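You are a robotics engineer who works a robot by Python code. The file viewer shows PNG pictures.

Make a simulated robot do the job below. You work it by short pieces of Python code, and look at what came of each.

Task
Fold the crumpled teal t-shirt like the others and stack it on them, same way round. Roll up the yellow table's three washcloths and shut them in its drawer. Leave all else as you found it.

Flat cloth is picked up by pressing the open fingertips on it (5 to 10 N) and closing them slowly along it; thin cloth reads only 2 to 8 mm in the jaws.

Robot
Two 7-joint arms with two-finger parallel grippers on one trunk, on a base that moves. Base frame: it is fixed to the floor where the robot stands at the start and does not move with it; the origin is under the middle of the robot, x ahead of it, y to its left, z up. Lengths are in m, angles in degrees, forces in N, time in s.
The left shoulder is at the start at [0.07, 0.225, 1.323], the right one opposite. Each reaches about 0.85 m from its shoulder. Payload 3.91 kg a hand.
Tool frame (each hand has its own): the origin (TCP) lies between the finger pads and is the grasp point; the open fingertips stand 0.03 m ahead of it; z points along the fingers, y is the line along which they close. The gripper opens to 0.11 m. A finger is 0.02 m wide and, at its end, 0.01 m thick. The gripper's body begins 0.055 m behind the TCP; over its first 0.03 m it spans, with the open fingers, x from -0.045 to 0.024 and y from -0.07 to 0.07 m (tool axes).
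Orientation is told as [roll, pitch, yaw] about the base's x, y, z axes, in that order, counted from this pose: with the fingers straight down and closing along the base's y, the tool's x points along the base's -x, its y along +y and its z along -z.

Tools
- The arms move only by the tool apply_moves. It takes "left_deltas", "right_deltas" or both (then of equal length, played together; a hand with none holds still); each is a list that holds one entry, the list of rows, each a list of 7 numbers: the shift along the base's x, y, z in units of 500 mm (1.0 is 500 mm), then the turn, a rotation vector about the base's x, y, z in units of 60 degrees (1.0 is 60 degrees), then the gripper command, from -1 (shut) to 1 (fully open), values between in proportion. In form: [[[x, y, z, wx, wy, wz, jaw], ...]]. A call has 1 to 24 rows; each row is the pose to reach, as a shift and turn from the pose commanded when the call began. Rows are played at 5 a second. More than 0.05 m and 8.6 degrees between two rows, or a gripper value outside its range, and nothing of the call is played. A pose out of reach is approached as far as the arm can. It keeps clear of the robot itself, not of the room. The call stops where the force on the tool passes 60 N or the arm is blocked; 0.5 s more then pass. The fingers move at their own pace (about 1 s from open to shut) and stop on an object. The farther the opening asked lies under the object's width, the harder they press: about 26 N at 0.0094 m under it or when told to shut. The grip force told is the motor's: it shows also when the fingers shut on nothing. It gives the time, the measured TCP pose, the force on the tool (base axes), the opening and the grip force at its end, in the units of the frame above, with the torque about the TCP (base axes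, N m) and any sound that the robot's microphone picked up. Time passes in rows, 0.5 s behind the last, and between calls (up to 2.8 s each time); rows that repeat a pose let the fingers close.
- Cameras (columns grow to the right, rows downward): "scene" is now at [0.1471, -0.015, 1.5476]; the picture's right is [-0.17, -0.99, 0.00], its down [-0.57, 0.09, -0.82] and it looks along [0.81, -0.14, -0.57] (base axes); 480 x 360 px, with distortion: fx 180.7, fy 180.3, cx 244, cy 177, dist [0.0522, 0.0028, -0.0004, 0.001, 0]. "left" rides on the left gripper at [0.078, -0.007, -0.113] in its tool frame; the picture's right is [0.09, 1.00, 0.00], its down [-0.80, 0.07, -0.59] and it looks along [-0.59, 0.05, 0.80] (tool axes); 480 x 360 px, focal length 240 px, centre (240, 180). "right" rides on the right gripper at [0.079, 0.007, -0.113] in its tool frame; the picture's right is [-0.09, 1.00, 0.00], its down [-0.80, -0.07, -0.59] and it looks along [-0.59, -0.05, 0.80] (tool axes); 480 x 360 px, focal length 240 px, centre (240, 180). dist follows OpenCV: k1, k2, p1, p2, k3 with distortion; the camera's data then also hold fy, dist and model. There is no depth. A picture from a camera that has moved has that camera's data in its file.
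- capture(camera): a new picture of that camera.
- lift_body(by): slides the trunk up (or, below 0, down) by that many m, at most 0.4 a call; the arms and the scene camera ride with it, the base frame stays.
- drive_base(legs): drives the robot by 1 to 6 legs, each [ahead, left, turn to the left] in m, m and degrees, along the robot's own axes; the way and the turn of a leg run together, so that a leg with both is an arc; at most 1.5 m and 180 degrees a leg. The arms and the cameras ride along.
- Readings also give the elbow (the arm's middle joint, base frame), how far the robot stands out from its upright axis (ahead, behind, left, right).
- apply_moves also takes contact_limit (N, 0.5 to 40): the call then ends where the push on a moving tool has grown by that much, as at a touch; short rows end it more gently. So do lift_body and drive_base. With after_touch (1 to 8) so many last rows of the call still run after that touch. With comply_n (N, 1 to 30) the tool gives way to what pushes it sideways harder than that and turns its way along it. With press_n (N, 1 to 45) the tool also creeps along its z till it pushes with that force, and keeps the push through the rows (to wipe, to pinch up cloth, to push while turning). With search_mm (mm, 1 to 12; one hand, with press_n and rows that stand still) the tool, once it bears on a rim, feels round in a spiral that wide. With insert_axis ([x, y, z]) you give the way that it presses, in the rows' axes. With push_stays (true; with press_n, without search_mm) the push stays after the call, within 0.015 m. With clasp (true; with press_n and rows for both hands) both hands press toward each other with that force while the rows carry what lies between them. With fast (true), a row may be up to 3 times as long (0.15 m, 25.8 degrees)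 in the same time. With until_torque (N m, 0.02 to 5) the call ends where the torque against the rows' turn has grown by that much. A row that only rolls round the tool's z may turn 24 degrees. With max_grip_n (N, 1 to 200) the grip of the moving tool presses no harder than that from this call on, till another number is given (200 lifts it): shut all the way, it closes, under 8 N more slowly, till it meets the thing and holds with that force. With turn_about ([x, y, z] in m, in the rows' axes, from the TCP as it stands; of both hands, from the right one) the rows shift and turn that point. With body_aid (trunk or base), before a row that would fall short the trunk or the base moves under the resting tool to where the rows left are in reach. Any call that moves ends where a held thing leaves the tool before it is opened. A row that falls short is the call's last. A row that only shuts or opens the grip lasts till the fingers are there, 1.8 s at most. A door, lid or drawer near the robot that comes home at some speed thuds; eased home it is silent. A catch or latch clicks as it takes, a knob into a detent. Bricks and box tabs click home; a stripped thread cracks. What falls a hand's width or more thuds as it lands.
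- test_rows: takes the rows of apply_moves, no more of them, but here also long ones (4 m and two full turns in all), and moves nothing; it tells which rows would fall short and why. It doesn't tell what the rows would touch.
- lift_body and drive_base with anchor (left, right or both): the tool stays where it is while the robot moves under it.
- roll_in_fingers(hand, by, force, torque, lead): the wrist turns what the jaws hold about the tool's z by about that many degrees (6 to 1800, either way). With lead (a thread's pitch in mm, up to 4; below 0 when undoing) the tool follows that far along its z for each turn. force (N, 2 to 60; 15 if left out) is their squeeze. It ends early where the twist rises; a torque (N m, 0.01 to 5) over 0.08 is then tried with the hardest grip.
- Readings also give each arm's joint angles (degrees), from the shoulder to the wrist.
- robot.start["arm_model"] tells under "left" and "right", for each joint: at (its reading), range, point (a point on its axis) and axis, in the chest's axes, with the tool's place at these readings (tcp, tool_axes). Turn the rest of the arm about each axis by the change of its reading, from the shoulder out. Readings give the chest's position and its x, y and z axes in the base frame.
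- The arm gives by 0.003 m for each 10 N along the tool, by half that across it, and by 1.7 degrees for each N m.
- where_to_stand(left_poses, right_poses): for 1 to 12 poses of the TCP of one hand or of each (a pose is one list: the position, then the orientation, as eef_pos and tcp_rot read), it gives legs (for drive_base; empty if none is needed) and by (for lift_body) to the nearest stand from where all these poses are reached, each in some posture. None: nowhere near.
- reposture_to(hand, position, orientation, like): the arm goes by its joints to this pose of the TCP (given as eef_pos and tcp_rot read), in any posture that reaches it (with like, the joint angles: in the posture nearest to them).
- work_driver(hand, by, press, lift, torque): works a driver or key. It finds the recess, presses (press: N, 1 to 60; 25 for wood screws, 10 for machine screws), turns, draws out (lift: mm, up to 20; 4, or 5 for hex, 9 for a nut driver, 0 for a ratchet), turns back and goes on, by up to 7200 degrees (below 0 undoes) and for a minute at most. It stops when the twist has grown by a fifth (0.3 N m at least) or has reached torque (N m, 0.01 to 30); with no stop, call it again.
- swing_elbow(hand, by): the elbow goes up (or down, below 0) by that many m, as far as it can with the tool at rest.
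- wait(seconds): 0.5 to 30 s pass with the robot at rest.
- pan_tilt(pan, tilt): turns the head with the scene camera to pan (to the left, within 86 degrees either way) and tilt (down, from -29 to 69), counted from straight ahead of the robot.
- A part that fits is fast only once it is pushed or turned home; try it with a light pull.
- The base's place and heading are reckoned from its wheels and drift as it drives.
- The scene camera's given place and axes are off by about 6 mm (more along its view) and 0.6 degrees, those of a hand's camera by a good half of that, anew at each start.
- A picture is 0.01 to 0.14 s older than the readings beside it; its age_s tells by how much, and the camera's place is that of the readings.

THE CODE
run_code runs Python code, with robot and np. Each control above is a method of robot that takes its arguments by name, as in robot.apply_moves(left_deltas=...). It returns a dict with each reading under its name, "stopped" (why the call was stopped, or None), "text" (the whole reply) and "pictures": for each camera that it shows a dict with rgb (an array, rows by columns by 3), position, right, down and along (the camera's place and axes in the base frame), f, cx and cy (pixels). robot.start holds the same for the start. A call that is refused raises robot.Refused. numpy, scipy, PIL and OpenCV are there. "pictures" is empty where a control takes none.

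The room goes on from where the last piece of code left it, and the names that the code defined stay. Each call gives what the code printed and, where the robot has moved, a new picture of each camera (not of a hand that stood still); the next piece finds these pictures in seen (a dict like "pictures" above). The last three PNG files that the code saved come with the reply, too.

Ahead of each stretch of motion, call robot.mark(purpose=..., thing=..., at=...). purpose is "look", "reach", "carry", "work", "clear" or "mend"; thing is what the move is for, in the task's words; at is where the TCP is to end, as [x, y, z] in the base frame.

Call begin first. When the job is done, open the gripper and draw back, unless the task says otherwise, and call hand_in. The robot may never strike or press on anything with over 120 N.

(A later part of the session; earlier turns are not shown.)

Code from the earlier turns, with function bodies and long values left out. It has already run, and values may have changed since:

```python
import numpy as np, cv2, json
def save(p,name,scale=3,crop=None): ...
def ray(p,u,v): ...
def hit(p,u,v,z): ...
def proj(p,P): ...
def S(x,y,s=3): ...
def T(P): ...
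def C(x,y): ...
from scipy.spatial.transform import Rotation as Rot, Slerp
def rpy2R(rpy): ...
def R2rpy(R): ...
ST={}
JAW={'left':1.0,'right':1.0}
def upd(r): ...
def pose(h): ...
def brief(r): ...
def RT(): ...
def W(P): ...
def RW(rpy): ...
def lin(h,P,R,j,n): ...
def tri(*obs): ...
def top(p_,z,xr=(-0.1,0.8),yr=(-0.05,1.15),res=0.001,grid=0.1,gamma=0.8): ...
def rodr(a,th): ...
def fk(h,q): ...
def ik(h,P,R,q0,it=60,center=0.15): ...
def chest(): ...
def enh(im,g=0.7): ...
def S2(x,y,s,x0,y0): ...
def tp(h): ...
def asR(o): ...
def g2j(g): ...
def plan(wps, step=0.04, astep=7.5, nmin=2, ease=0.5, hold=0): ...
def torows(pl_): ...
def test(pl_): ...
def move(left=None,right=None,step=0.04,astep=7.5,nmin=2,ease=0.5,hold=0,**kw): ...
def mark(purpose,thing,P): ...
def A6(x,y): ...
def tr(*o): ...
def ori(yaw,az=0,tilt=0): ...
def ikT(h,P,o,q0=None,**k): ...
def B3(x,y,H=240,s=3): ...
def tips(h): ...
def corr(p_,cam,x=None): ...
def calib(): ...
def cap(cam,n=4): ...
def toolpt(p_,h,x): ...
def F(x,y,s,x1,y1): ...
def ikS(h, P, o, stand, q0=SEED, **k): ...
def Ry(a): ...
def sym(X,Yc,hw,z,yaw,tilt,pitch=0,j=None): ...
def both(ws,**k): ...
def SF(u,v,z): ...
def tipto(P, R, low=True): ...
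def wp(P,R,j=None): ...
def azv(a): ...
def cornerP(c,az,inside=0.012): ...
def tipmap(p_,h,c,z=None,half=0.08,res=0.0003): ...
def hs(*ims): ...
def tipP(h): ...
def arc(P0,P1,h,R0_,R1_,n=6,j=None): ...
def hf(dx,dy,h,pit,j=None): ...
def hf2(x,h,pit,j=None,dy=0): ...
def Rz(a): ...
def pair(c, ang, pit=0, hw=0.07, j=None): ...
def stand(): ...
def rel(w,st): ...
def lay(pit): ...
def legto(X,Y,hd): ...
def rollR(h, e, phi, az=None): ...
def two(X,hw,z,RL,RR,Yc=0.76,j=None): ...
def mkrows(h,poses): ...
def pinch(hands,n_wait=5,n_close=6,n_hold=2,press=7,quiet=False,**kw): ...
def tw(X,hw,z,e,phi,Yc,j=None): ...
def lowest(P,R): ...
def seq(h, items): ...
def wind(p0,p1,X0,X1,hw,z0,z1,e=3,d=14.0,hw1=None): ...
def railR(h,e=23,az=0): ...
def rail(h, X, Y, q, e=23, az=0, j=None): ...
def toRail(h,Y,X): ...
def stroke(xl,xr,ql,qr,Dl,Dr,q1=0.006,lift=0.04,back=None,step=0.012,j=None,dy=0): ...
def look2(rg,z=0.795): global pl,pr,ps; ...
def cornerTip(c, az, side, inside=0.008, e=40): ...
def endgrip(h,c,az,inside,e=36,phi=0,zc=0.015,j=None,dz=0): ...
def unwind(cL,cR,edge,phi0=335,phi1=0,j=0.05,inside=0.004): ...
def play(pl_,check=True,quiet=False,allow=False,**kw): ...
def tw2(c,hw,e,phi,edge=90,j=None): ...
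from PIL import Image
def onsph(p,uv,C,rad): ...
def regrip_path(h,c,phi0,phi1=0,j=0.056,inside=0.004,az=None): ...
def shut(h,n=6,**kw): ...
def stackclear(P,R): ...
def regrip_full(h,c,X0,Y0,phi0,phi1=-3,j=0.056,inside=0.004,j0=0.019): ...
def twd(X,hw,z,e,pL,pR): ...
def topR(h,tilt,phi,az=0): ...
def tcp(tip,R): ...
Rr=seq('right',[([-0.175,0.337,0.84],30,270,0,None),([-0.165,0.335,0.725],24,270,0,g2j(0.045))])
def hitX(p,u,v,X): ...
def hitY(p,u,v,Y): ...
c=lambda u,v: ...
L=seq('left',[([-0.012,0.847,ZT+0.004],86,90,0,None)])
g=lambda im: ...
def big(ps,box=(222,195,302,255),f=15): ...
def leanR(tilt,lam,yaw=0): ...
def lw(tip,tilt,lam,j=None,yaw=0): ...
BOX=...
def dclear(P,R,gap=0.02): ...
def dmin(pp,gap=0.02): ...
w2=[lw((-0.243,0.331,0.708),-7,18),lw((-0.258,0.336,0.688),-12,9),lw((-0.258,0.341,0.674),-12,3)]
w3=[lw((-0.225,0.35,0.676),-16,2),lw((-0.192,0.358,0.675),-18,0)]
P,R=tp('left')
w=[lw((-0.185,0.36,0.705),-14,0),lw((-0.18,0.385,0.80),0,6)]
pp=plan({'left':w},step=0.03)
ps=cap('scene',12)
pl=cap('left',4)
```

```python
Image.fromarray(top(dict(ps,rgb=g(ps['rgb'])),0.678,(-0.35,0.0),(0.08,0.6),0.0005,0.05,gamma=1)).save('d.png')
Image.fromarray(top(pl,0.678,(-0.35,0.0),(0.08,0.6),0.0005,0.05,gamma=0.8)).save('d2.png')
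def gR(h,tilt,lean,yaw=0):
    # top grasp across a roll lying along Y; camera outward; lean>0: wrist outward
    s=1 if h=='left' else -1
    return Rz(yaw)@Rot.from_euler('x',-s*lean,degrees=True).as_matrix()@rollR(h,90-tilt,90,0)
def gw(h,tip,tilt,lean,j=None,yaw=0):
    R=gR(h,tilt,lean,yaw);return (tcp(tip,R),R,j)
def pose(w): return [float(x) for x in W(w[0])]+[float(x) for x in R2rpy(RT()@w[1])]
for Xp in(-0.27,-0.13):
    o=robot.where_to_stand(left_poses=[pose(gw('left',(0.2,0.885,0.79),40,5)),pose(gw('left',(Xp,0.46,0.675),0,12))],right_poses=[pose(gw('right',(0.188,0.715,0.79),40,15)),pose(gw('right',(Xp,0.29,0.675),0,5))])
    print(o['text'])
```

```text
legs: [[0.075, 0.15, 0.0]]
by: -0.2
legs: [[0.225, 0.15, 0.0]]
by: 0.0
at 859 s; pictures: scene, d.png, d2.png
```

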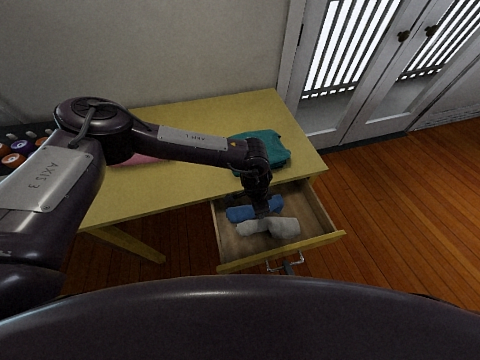

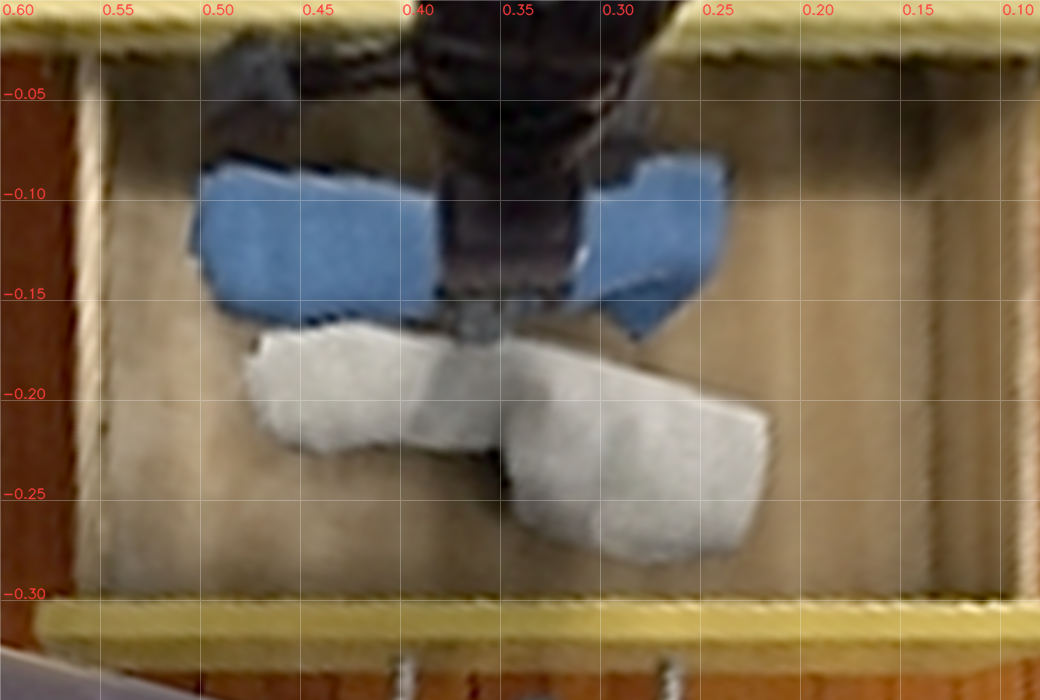

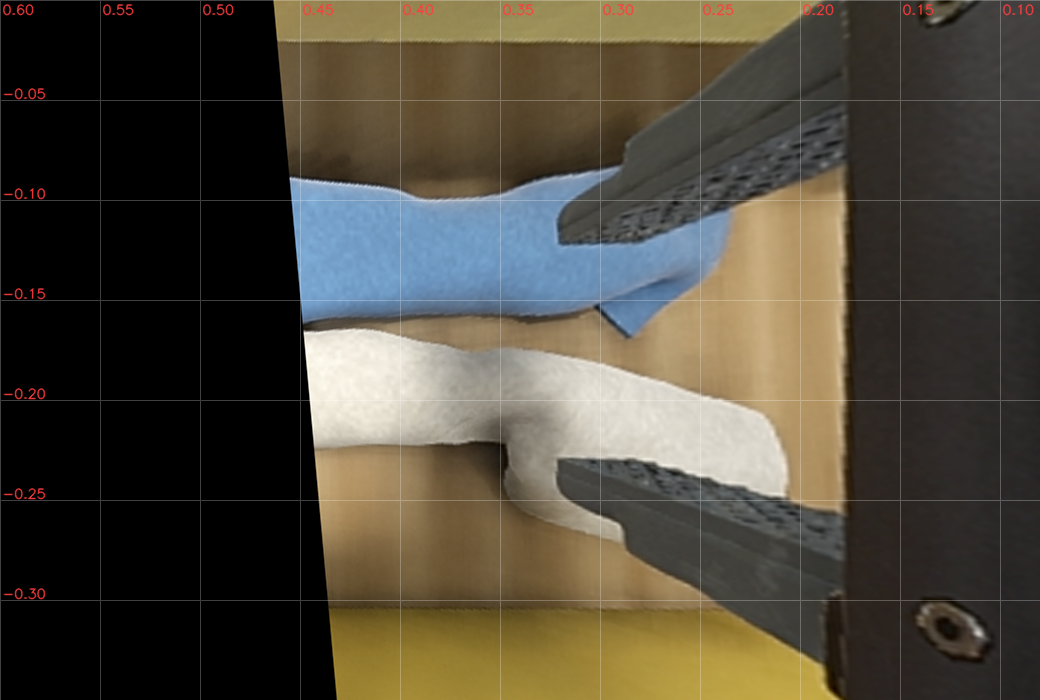

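```python
P,R=tp('right')
Rr=seq('right',[([-0.39,0.335,0.706],21,270,0,None),([-0.39,0.31,0.77],38,250,0,None),([-0.335,0.265,0.80],60,185,0,g2j(0.06)),([-0.27,0.225,0.785],78,120,0,None)])+[gw('right',(-0.238,0.205,0.745),0,14,g2j(0.085))]
L=[gw('left',(-0.183,0.395,0.80),0,6),gw('left',(-0.186,0.41,0.795),0,6),gw('left',(-0.19,0.43,0.785),0,7,g2j(0.064)),gw('left',(-0.193,0.445,0.77),0,8),gw('left',(-0.195,0.455,0.745),0,8)]
pp=plan({'left':L,'right':Rr},step=0.03,astep=12)
print(len(pp['left']),test(pp),dmin(pp,0.064),dmin({'left':pp['right'][3:]},0.06))
print([dclear(x[0],x[1],0.034)['front'] for x in pp['right']])
```

```text
Traceback (most recent call last):
  File "code198", line 1, in <module>
    P,R=tp('right')
        ~~^^^^^^^^^
  File "code11", line 4, in tp
    P,R=pose(h);return T(P),RT().T@R
        ~~~~^^^
  File "code197", line 9, in pose
    def pose(w): return [float(x) for x in W(w[0])]+[float(x) for x in R2rpy(RT()@w[1])]
                                           ~^^^^^^
  File "code4", line 24, in W
    def W(P): P=np.array(P,float); return np.array([O[0],O[1],0])+RT()@P
                ~~~~~~~~^^^^^^^^^
ValueError: could not convert string to float: 'r'
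at 859 s; pictures: none, as the robot has not moved
```

```python
wpose=pose
def pose(h): return np.array(ST[h+'_eef_pos'],float),rpy2R(ST[h+'_tcp_rot'])
P,R=tp('right');print(P)
Rr=seq('right',[([-0.39,0.335,0.706],21,270,0,None),([-0.39,0.31,0.77],38,250,0,None),([-0.335,0.265,0.80],60,185,0,g2j(0.06)),([-0.27,0.225,0.785],78,120,0,None)])+[gw('right',(-0.238,0.205,0.745),0,14,g2j(0.085))]
L=[gw('left',(-0.183,0.395,0.80),0,6),gw('left',(-0.186,0.41,0.795),0,6),gw('left',(-0.19,0.43,0.785),0,7,g2j(0.064)),gw('left',(-0.193,0.445,0.77),0,8),gw('left',(-0.195,0.455,0.745),0,8)]
pp=plan({'left':L,'right':Rr},step=0.03,astep=12)
print(len(pp['left']),test(pp),dmin(pp,0.064),dmin({'left':pp['right'][3:]},0.06))
print([dclear(x[0],x[1],0.034)['front'] for x in pp['right']])
```

```text
[-0.384  0.337  0.702]
20 every row is in reach {'front': 0.076, 'left': 0.078, 'right': 0.259, 'top': 0.073} {'front': 0.024, 'left': 0.212, 'right': 0.067, 'top': 0.108}
[0.027, 0.041, 0.04, 0.041, 0.052, 0.056, 0.056, 0.051, 0.049, 0.046, 0.047, 0.043, 0.039, 0.035, 0.032, 0.033, 0.035, 0.038, 0.045, 0.049]
at 859 s; pictures: scene
```

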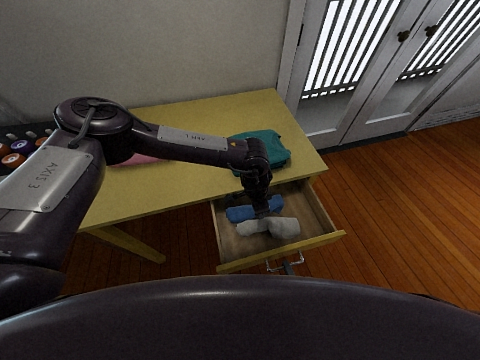

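```python
mark('clear','drawer handle',P+[-0.03,0,0.01])
r=play({'right':[(P,R,g2j(0.034))]*3},quiet=True)
pp=plan({'left':L,'right':Rr},step=0.03,astep=12)
mark('mend','grey washcloth roll',Rr[-1][0])
r=play(pp,fast=True)
pl=cap('left',4);pr=cap('right',4)
save(pr,'r0.png',3,crop=(60,0,420,220));save(pl,'l.png',3,crop=(60,0,420,220))
hs(tipmap(pl,'left',(-0.17,0.45),z=0.678,half=0.12,res=0.00035),tipmap(pr,'right',(-0.2,0.26),z=0.678,half=0.12,res=0.00035)).save('t.png')
```

```text
t=866.1 stop=None
 l pos=[-0.195  0.459  0.775] rot=[ -0.2  -7.8 -90. ] F=[1.7 0.4 0.3] gap=0.0649 gf=0.0 q=[  82   19 -118  102  -54  -15   95] elb=[-0.13  0.74  1.17]
 r pos=[-0.238  0.198  0.77 ] rot=[ -0.  -14.2  90.1] F=[-1.7 -0.4  1.8] gap=0.0847 gf=0.1 q=[ 34  57 -54  98 -75 -15  12] elb=[-0.51  0.04  1.08]
  | left joints allow a turn about the tool's z of: [280.0, -90.0]
  | right joints allow a turn about the tool's z of: [160.0, -190.0]
at 866 s; pictures: scene, right, left, r0.png, l.png, t.png
```

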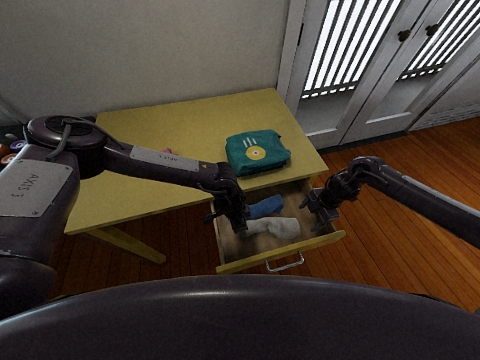

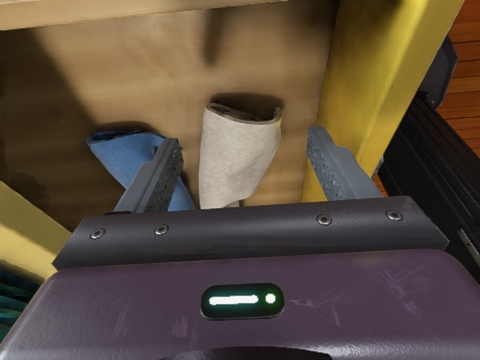

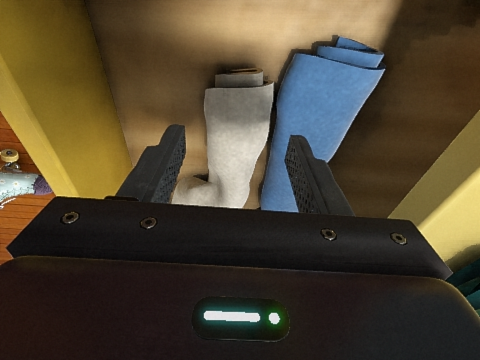

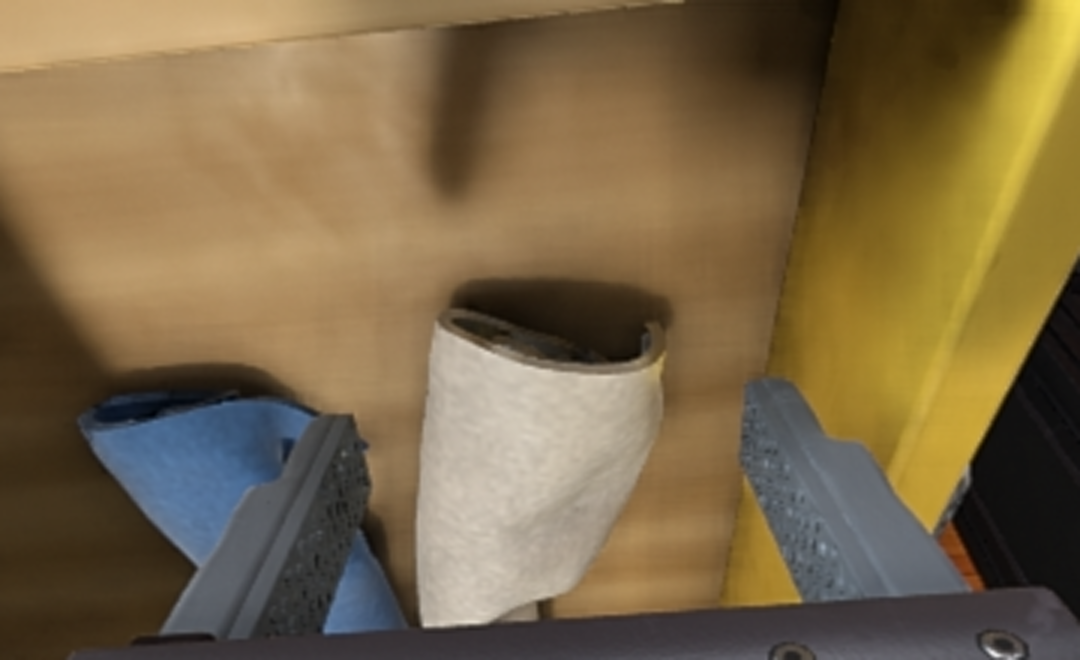

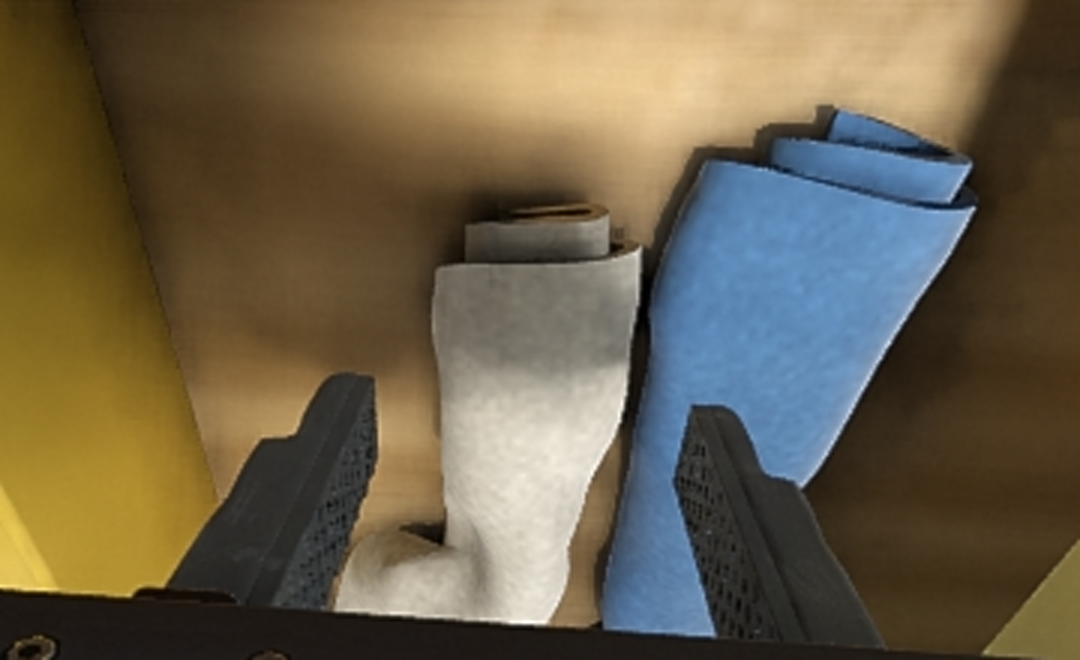

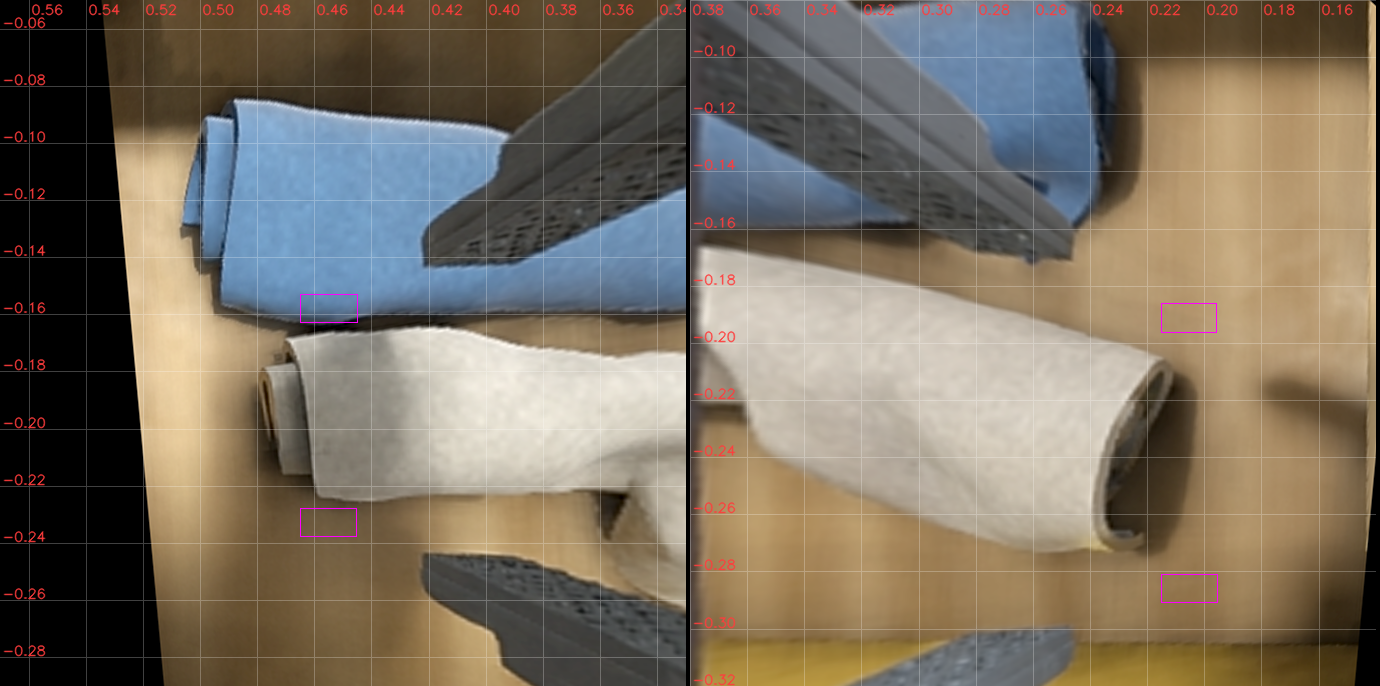

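```python
L=[gw('left',(-0.197,0.43,0.705),0,6,g2j(0.06)),gw('left',(-0.202,0.428,0.665),0,5)]
Rr=[gw('right',(-0.235,0.245,0.71),0,8,g2j(0.086),yaw=-14),gw('right',(-0.235,0.252,0.665),-3,5,yaw=-17)]
pp=plan({'left':L,'right':Rr},step=0.018)
print(len(pp['left']),test(pp),dmin(pp,0.06),dmin({'left':pp['right']},0.086))
mark('mend','grey washcloth roll',Rr[-1][0])
r=play(pp,quiet=True)
r=play({h:[(x[-1][0],x[-1][1],-1)]*9 for h,x in(('left',L),('right',Rr))},max_grip_n=14)
pl=cap('left',2);pr=cap('right',2)
Image.fromarray(np.concatenate([pl['rgb'][0:220,90:390],pr['rgb'][0:220,90:390]],1)).resize((1500,550),Image.BICUBIC).save('h.png')
ps=cap('scene',12);big(ps,(215,190,325,260),11).save('s.png')
```

```text
6 every row is in reach {'front': 0.044, 'left': 0.033, 'right': 0.264, 'top': 0.06} {'front': 0.009, 'left': 0.237, 'right': 0.037, 'top': 0.084}
t=870.1 stop=None
 l pos=[-0.202  0.431  0.695] rot=[  0.   -4.5 -90. ] F=[1.2 0.3 1. ] gap=0.0207 gf=9.9 q=[  72    7 -121   84  -50  -15   92] elb=[-0.15  0.69  1.12]
 r pos=[-0.234  0.249  0.695] rot=[ 3.1 -4.8 73.2] F=[-0.   0.3  1.6] gap=0.0401 gf=0.2 q=[ 32  43 -61  89 -71 -32  29] elb=[-0.47  0.09  1.03]
  | left joints allow a turn about the tool's z of: [280.0, -250.0]
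  | right joints allow a turn about the tool's z of: [150.0, -230.0]
at 870 s; pictures: scene, right, left, h.png, s.png
```

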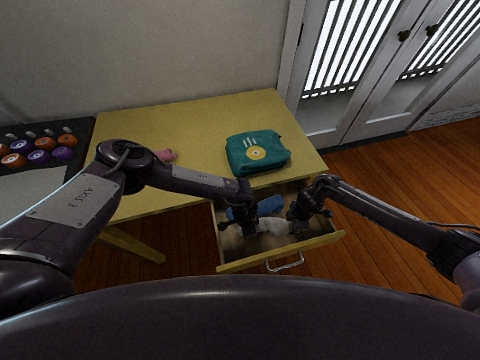

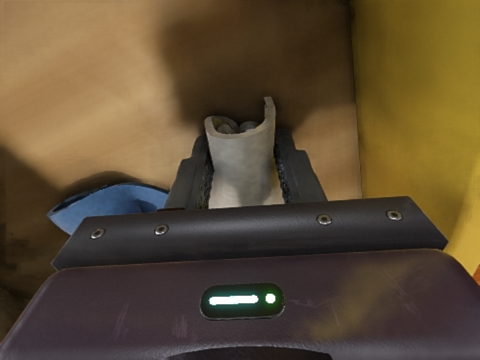

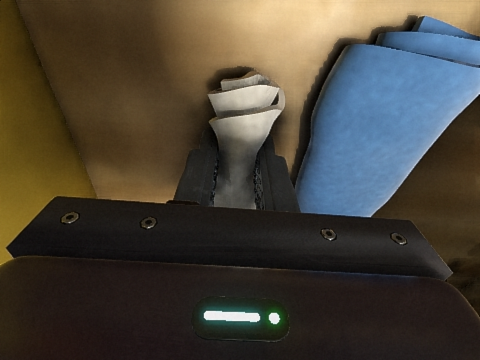

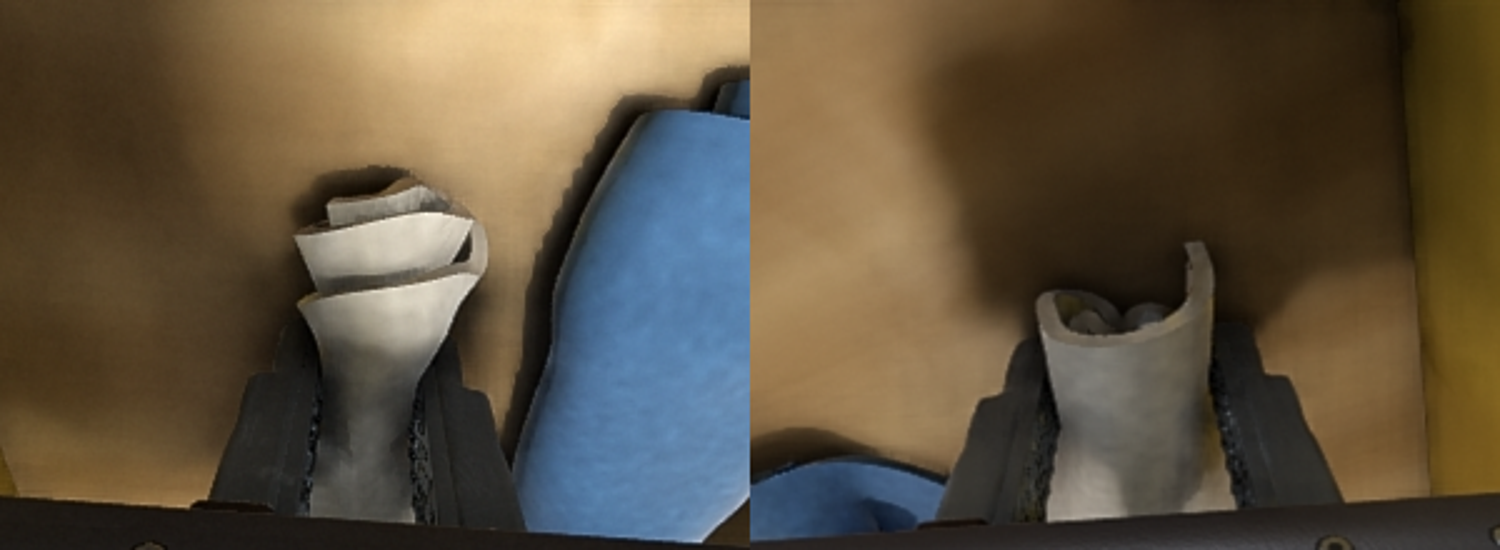

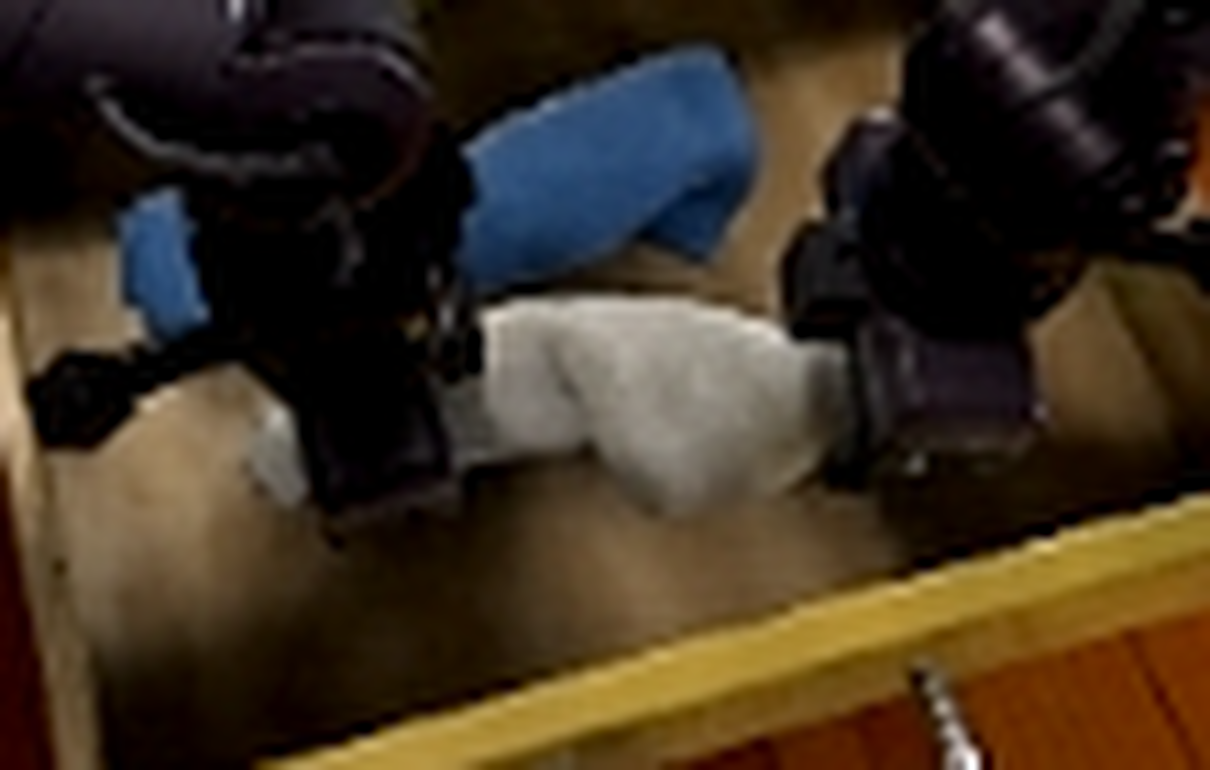

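```python
r=upd(robot.wait(seconds=0.5));brief(r)
pr=cap('right',2);save(pr,'r0.png',4,crop=(140,60,340,220))
```

```text
t=870.6 stop=None
 l pos=[-0.202  0.431  0.695] rot=[ -0.1  -4.9 -90. ] F=[2.2 0.8 0.3] gap=0.0201 gf=12.7 q=[  72    7 -121   84  -50  -15   92] elb=[-0.15  0.69  1.12]
 r pos=[-0.234  0.249  0.696] rot=[ 3.2 -4.9 73.2] F=[-0.7 -0.9  2.2] gap=0.0262 gf=2.0 q=[ 32  43 -60  89 -71 -32  30] elb=[-0.47  0.09  1.03]
at 871 s; pictures: scene, right, r0.png
```

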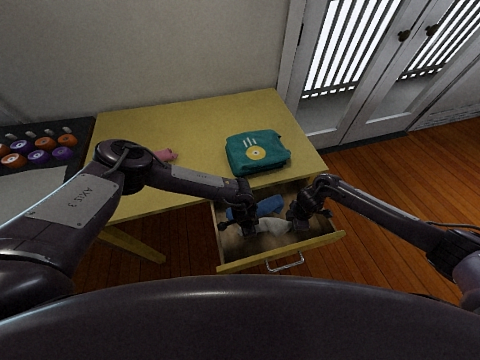

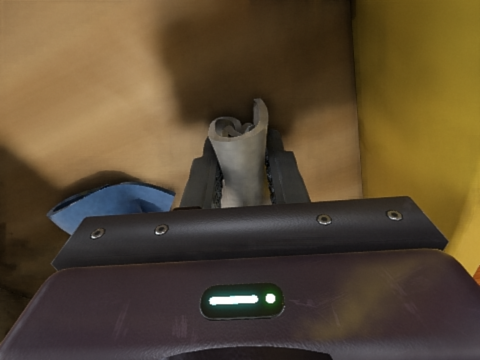

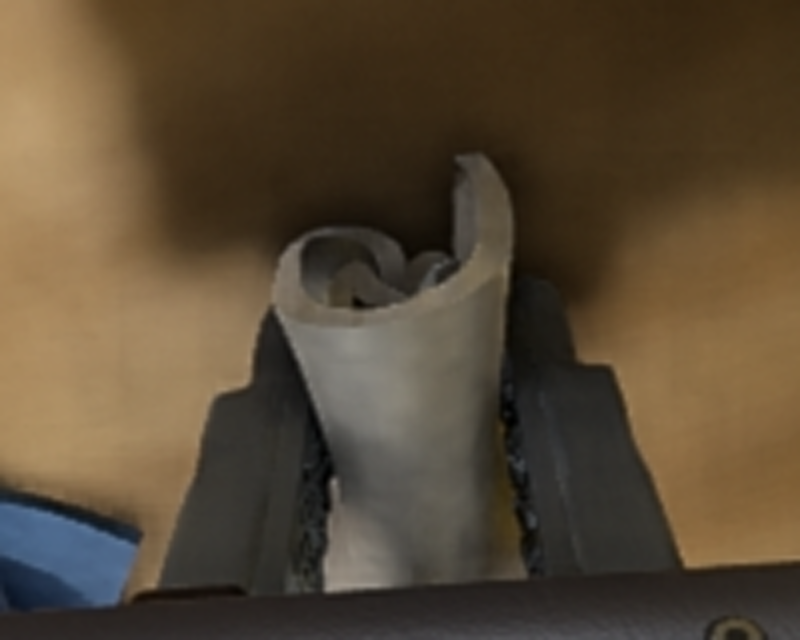

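```python
L=[gw('left',(-0.202,0.428,0.668),0,5),gw('left',(-0.198,0.433,0.685),3,5),gw('left',(-0.192,0.44,0.70),6,5)]
Rr=[gw('right',(-0.234,0.252,0.668),-3,5,yaw=-17),gw('right',(-0.215,0.246,0.685),2,5,yaw=-9),gw('right',(-0.192,0.243,0.70),6,5)]
pp=plan({'left':L,'right':Rr},step=0.009,ease=0.8)
print(len(pp['left']),test(pp),dmin(pp,0.02),dmin({'left':pp['right']},0.02))
r=play(pp)
pl=cap('left',2);pr=cap('right',2)
Image.fromarray(np.concatenate([pl['rgb'][0:220,90:390],pr['rgb'][0:220,90:390]],1)).resize((1500,550),Image.BICUBIC).save('h.png')
ps=cap('scene',12);big(ps,(215,190,325,260),11).save('s.png')
```

```text
8 every row is in reach {'front': 0.044, 'left': 0.036, 'right': 0.264, 'top': 0.064} {'front': 0.01, 'left': 0.237, 'right': 0.04, 'top': 0.064}
t=872.7 stop=None
 l pos=[-0.195  0.442  0.729] rot=[  6.   -5.  -89.9] F=[ 1.7 -1.2  0. ] gap=0.0197 gf=11.9 q=[  76   10 -120   94  -54  -22   97] elb=[-0.14  0.7   1.14]
 r pos=[-0.195  0.24   0.73 ] rot=[-6.2 -4.9 89.8] F=[-2.9 -0.2 -0.3] gap=0.0160 gf=12.4 q=[ 35  46 -61  94 -67 -33  13] elb=[-0.47  0.07  1.05]
  | left joints allow a turn about the tool's z of: [290.0, -270.0]
  | right joints allow a turn about the tool's z of: [180.0, -200.0]
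at 873 s; pictures: scene, right, left, h.png, s.png
```

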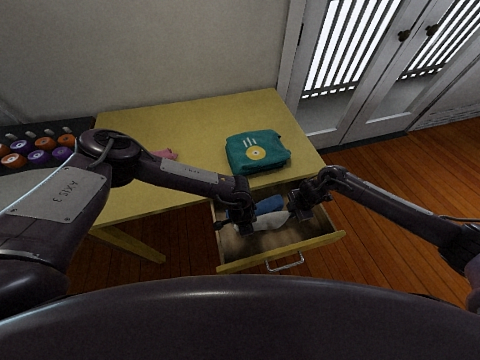

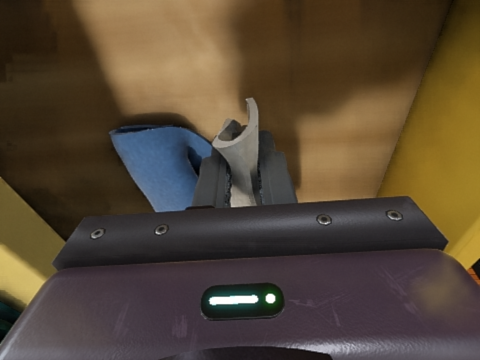

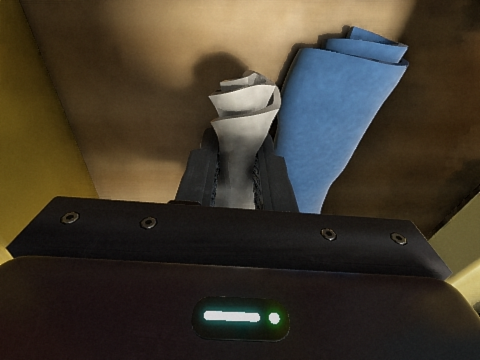

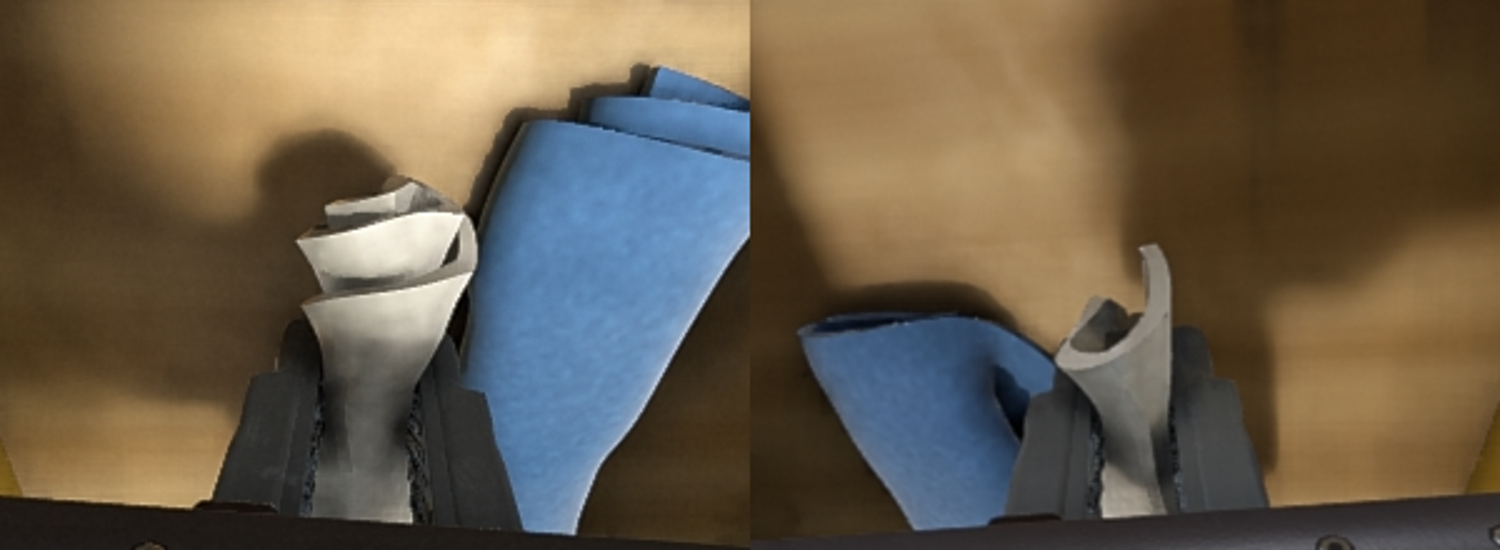

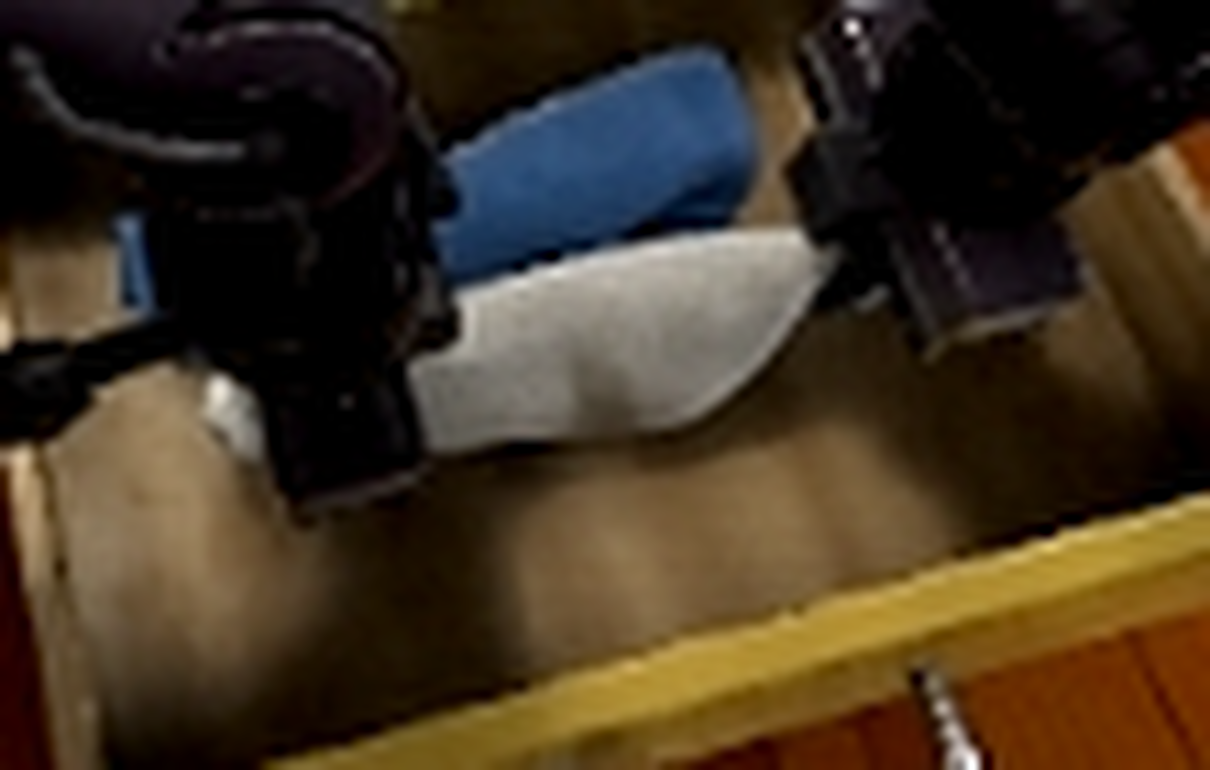

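```python
import inspect
ps=cap('scene',6);pl=cap('left');pr=cap('right')
print(stand(),tipP('left'),tipP('right'),JAW)
print(BOX)
save(ps,'s.png',3)
hs(cv2.resize(g(pl['rgb']),None,fx=2,fy=2,interpolation=cv2.INTER_CUBIC),cv2.resize(g(pr['rgb']),None,fx=2,fy=2,interpolation=cv2.INTER_CUBIC)).save('h.png')
big(ps,(205,180,335,265),11).save('b.png')
```

```text
(np.float64(-0.5523488945132511), np.float64(0.5394747411578701), np.float64(1.2234), np.float64(-15.23743512303403)) [-0.192  0.439  0.7  ] [-0.192  0.243  0.7  ] {'left': np.float64(-1.0), 'right': np.float64(-1.0)}
{'front': ((-0.339, 0.09, 0.645), (-0.316, 0.575, 0.753)), 'left': ((-0.32, 0.543, 0.645), (0.1, 0.56, 0.745)), 'right': ((-0.32, 0.11, 0.645), (0.1, 0.127, 0.745)), 'top': ((-0.068, 0, 0.752), (0.6, 1.05, 0.78))}
at 873 s; pictures: s.png, h.png, b.png
```

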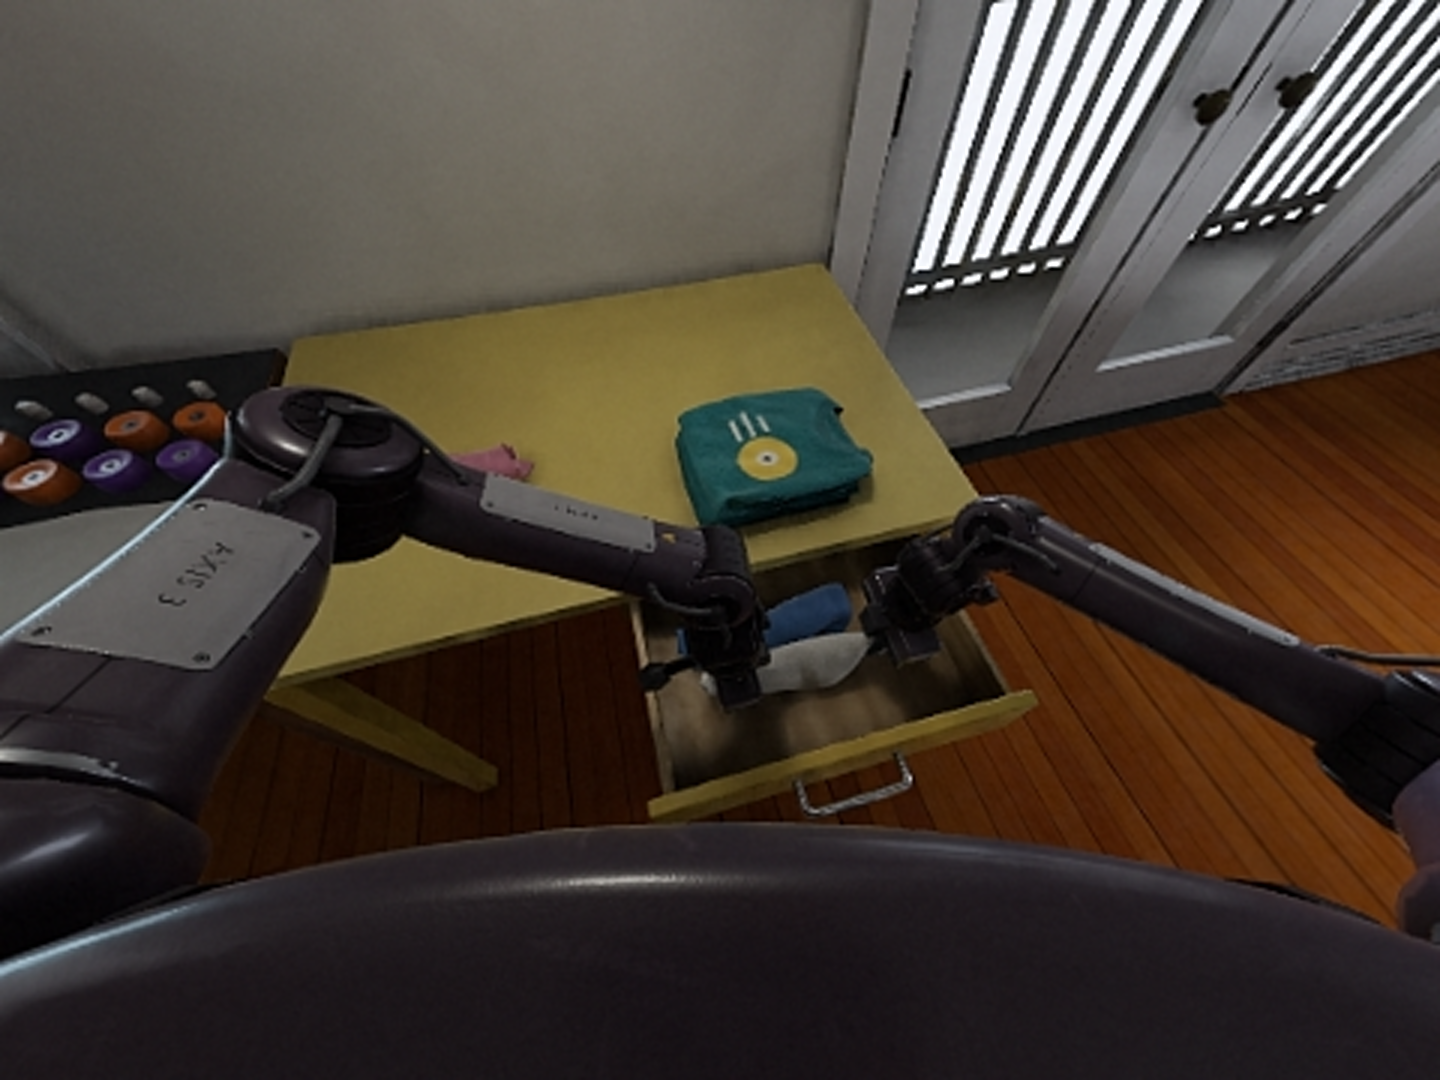

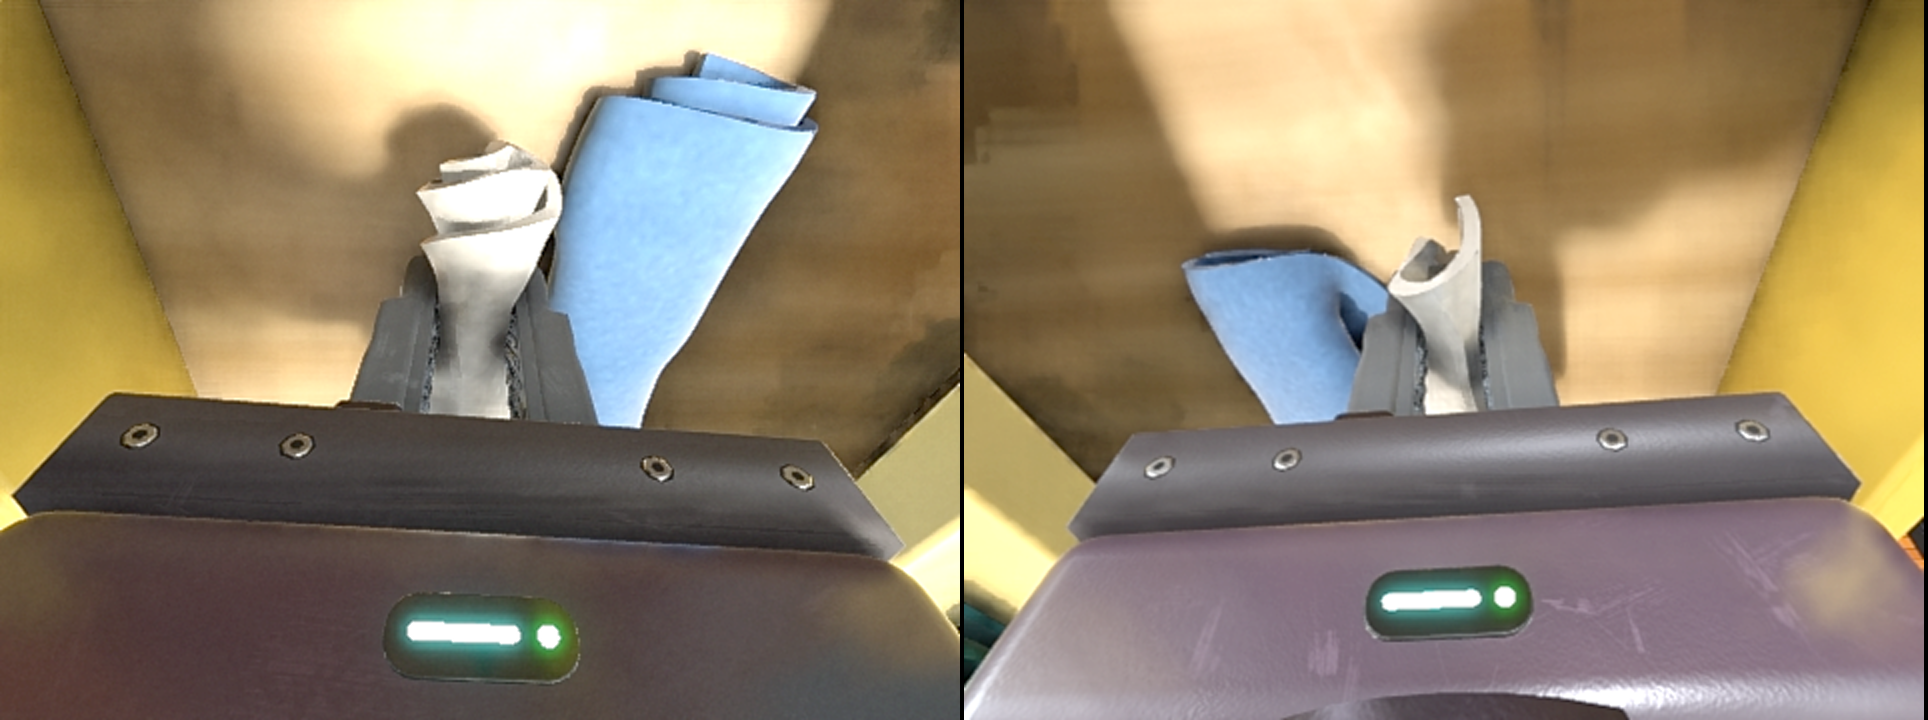

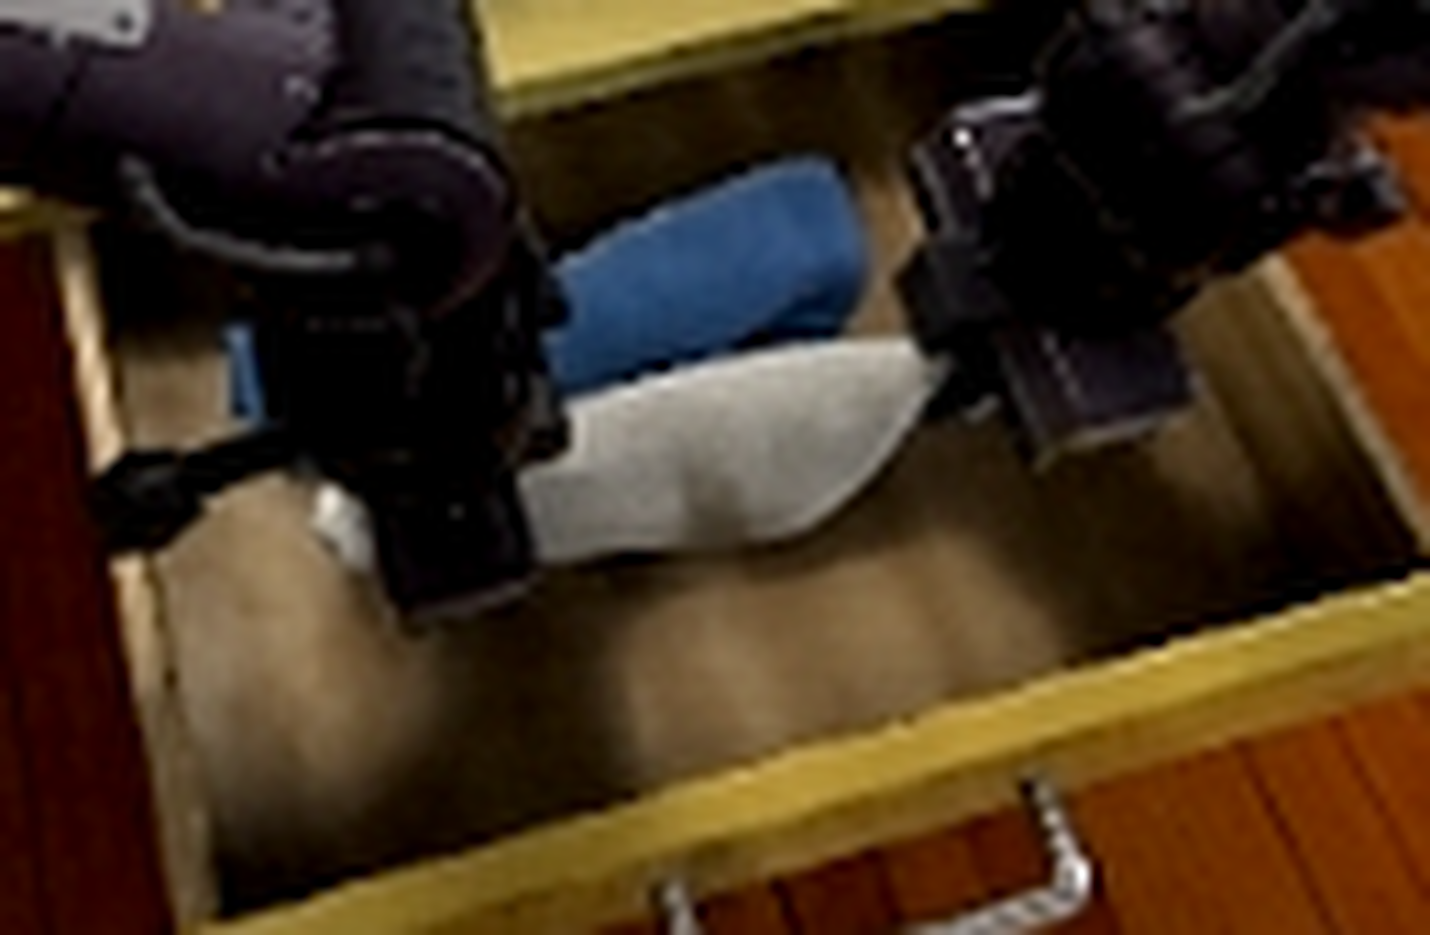

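```python
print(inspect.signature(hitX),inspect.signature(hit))
for u,v in[(800,530),(700,548),(560,560),(880,460),(700,360),(850,340)]:
    uv=(u/11+205-0.5,v/11+180-0.5)
    print((u,v),[np.round(hitX(ps,*uv,X),3) for X in(-0.22,-0.21,-0.19,-0.17)])
def gp(X,z,t,yl=0.4425,yr=0.2405,j=None): return (gw('left',(X,yl,z),t,5,j),gw('right',(X,yr,z),t,5,j))
ws=[gp(-0.186,0.712,18),gp(-0.205,0.692,15),gp(-0.226,0.675,4),gp(-0.25,0.670,-9),gp(-0.272,0.669,-17)]
pp=both(ws,step=0.012,astep=4)
print(len(pp['left']),test(pp),dmin(pp),dmin({'left':pp['right']}))
```

```text
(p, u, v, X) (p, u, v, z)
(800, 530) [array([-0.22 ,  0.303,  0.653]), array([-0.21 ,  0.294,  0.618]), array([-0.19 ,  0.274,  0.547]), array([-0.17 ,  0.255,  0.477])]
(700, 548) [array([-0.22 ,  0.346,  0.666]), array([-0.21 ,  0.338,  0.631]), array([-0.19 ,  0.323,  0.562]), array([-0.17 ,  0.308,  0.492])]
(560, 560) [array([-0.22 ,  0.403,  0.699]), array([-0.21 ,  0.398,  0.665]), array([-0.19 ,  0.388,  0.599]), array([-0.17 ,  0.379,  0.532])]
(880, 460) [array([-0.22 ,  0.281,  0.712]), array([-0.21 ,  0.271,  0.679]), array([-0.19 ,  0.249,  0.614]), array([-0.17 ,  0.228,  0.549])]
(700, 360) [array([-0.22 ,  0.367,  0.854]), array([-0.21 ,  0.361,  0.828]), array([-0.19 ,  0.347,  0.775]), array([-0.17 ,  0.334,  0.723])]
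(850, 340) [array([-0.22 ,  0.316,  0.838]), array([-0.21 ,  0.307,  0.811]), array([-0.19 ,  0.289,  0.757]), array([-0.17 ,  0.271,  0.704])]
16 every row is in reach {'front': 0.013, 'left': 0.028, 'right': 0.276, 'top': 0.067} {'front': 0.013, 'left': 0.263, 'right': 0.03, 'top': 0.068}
at 873 s; pictures: scene
```

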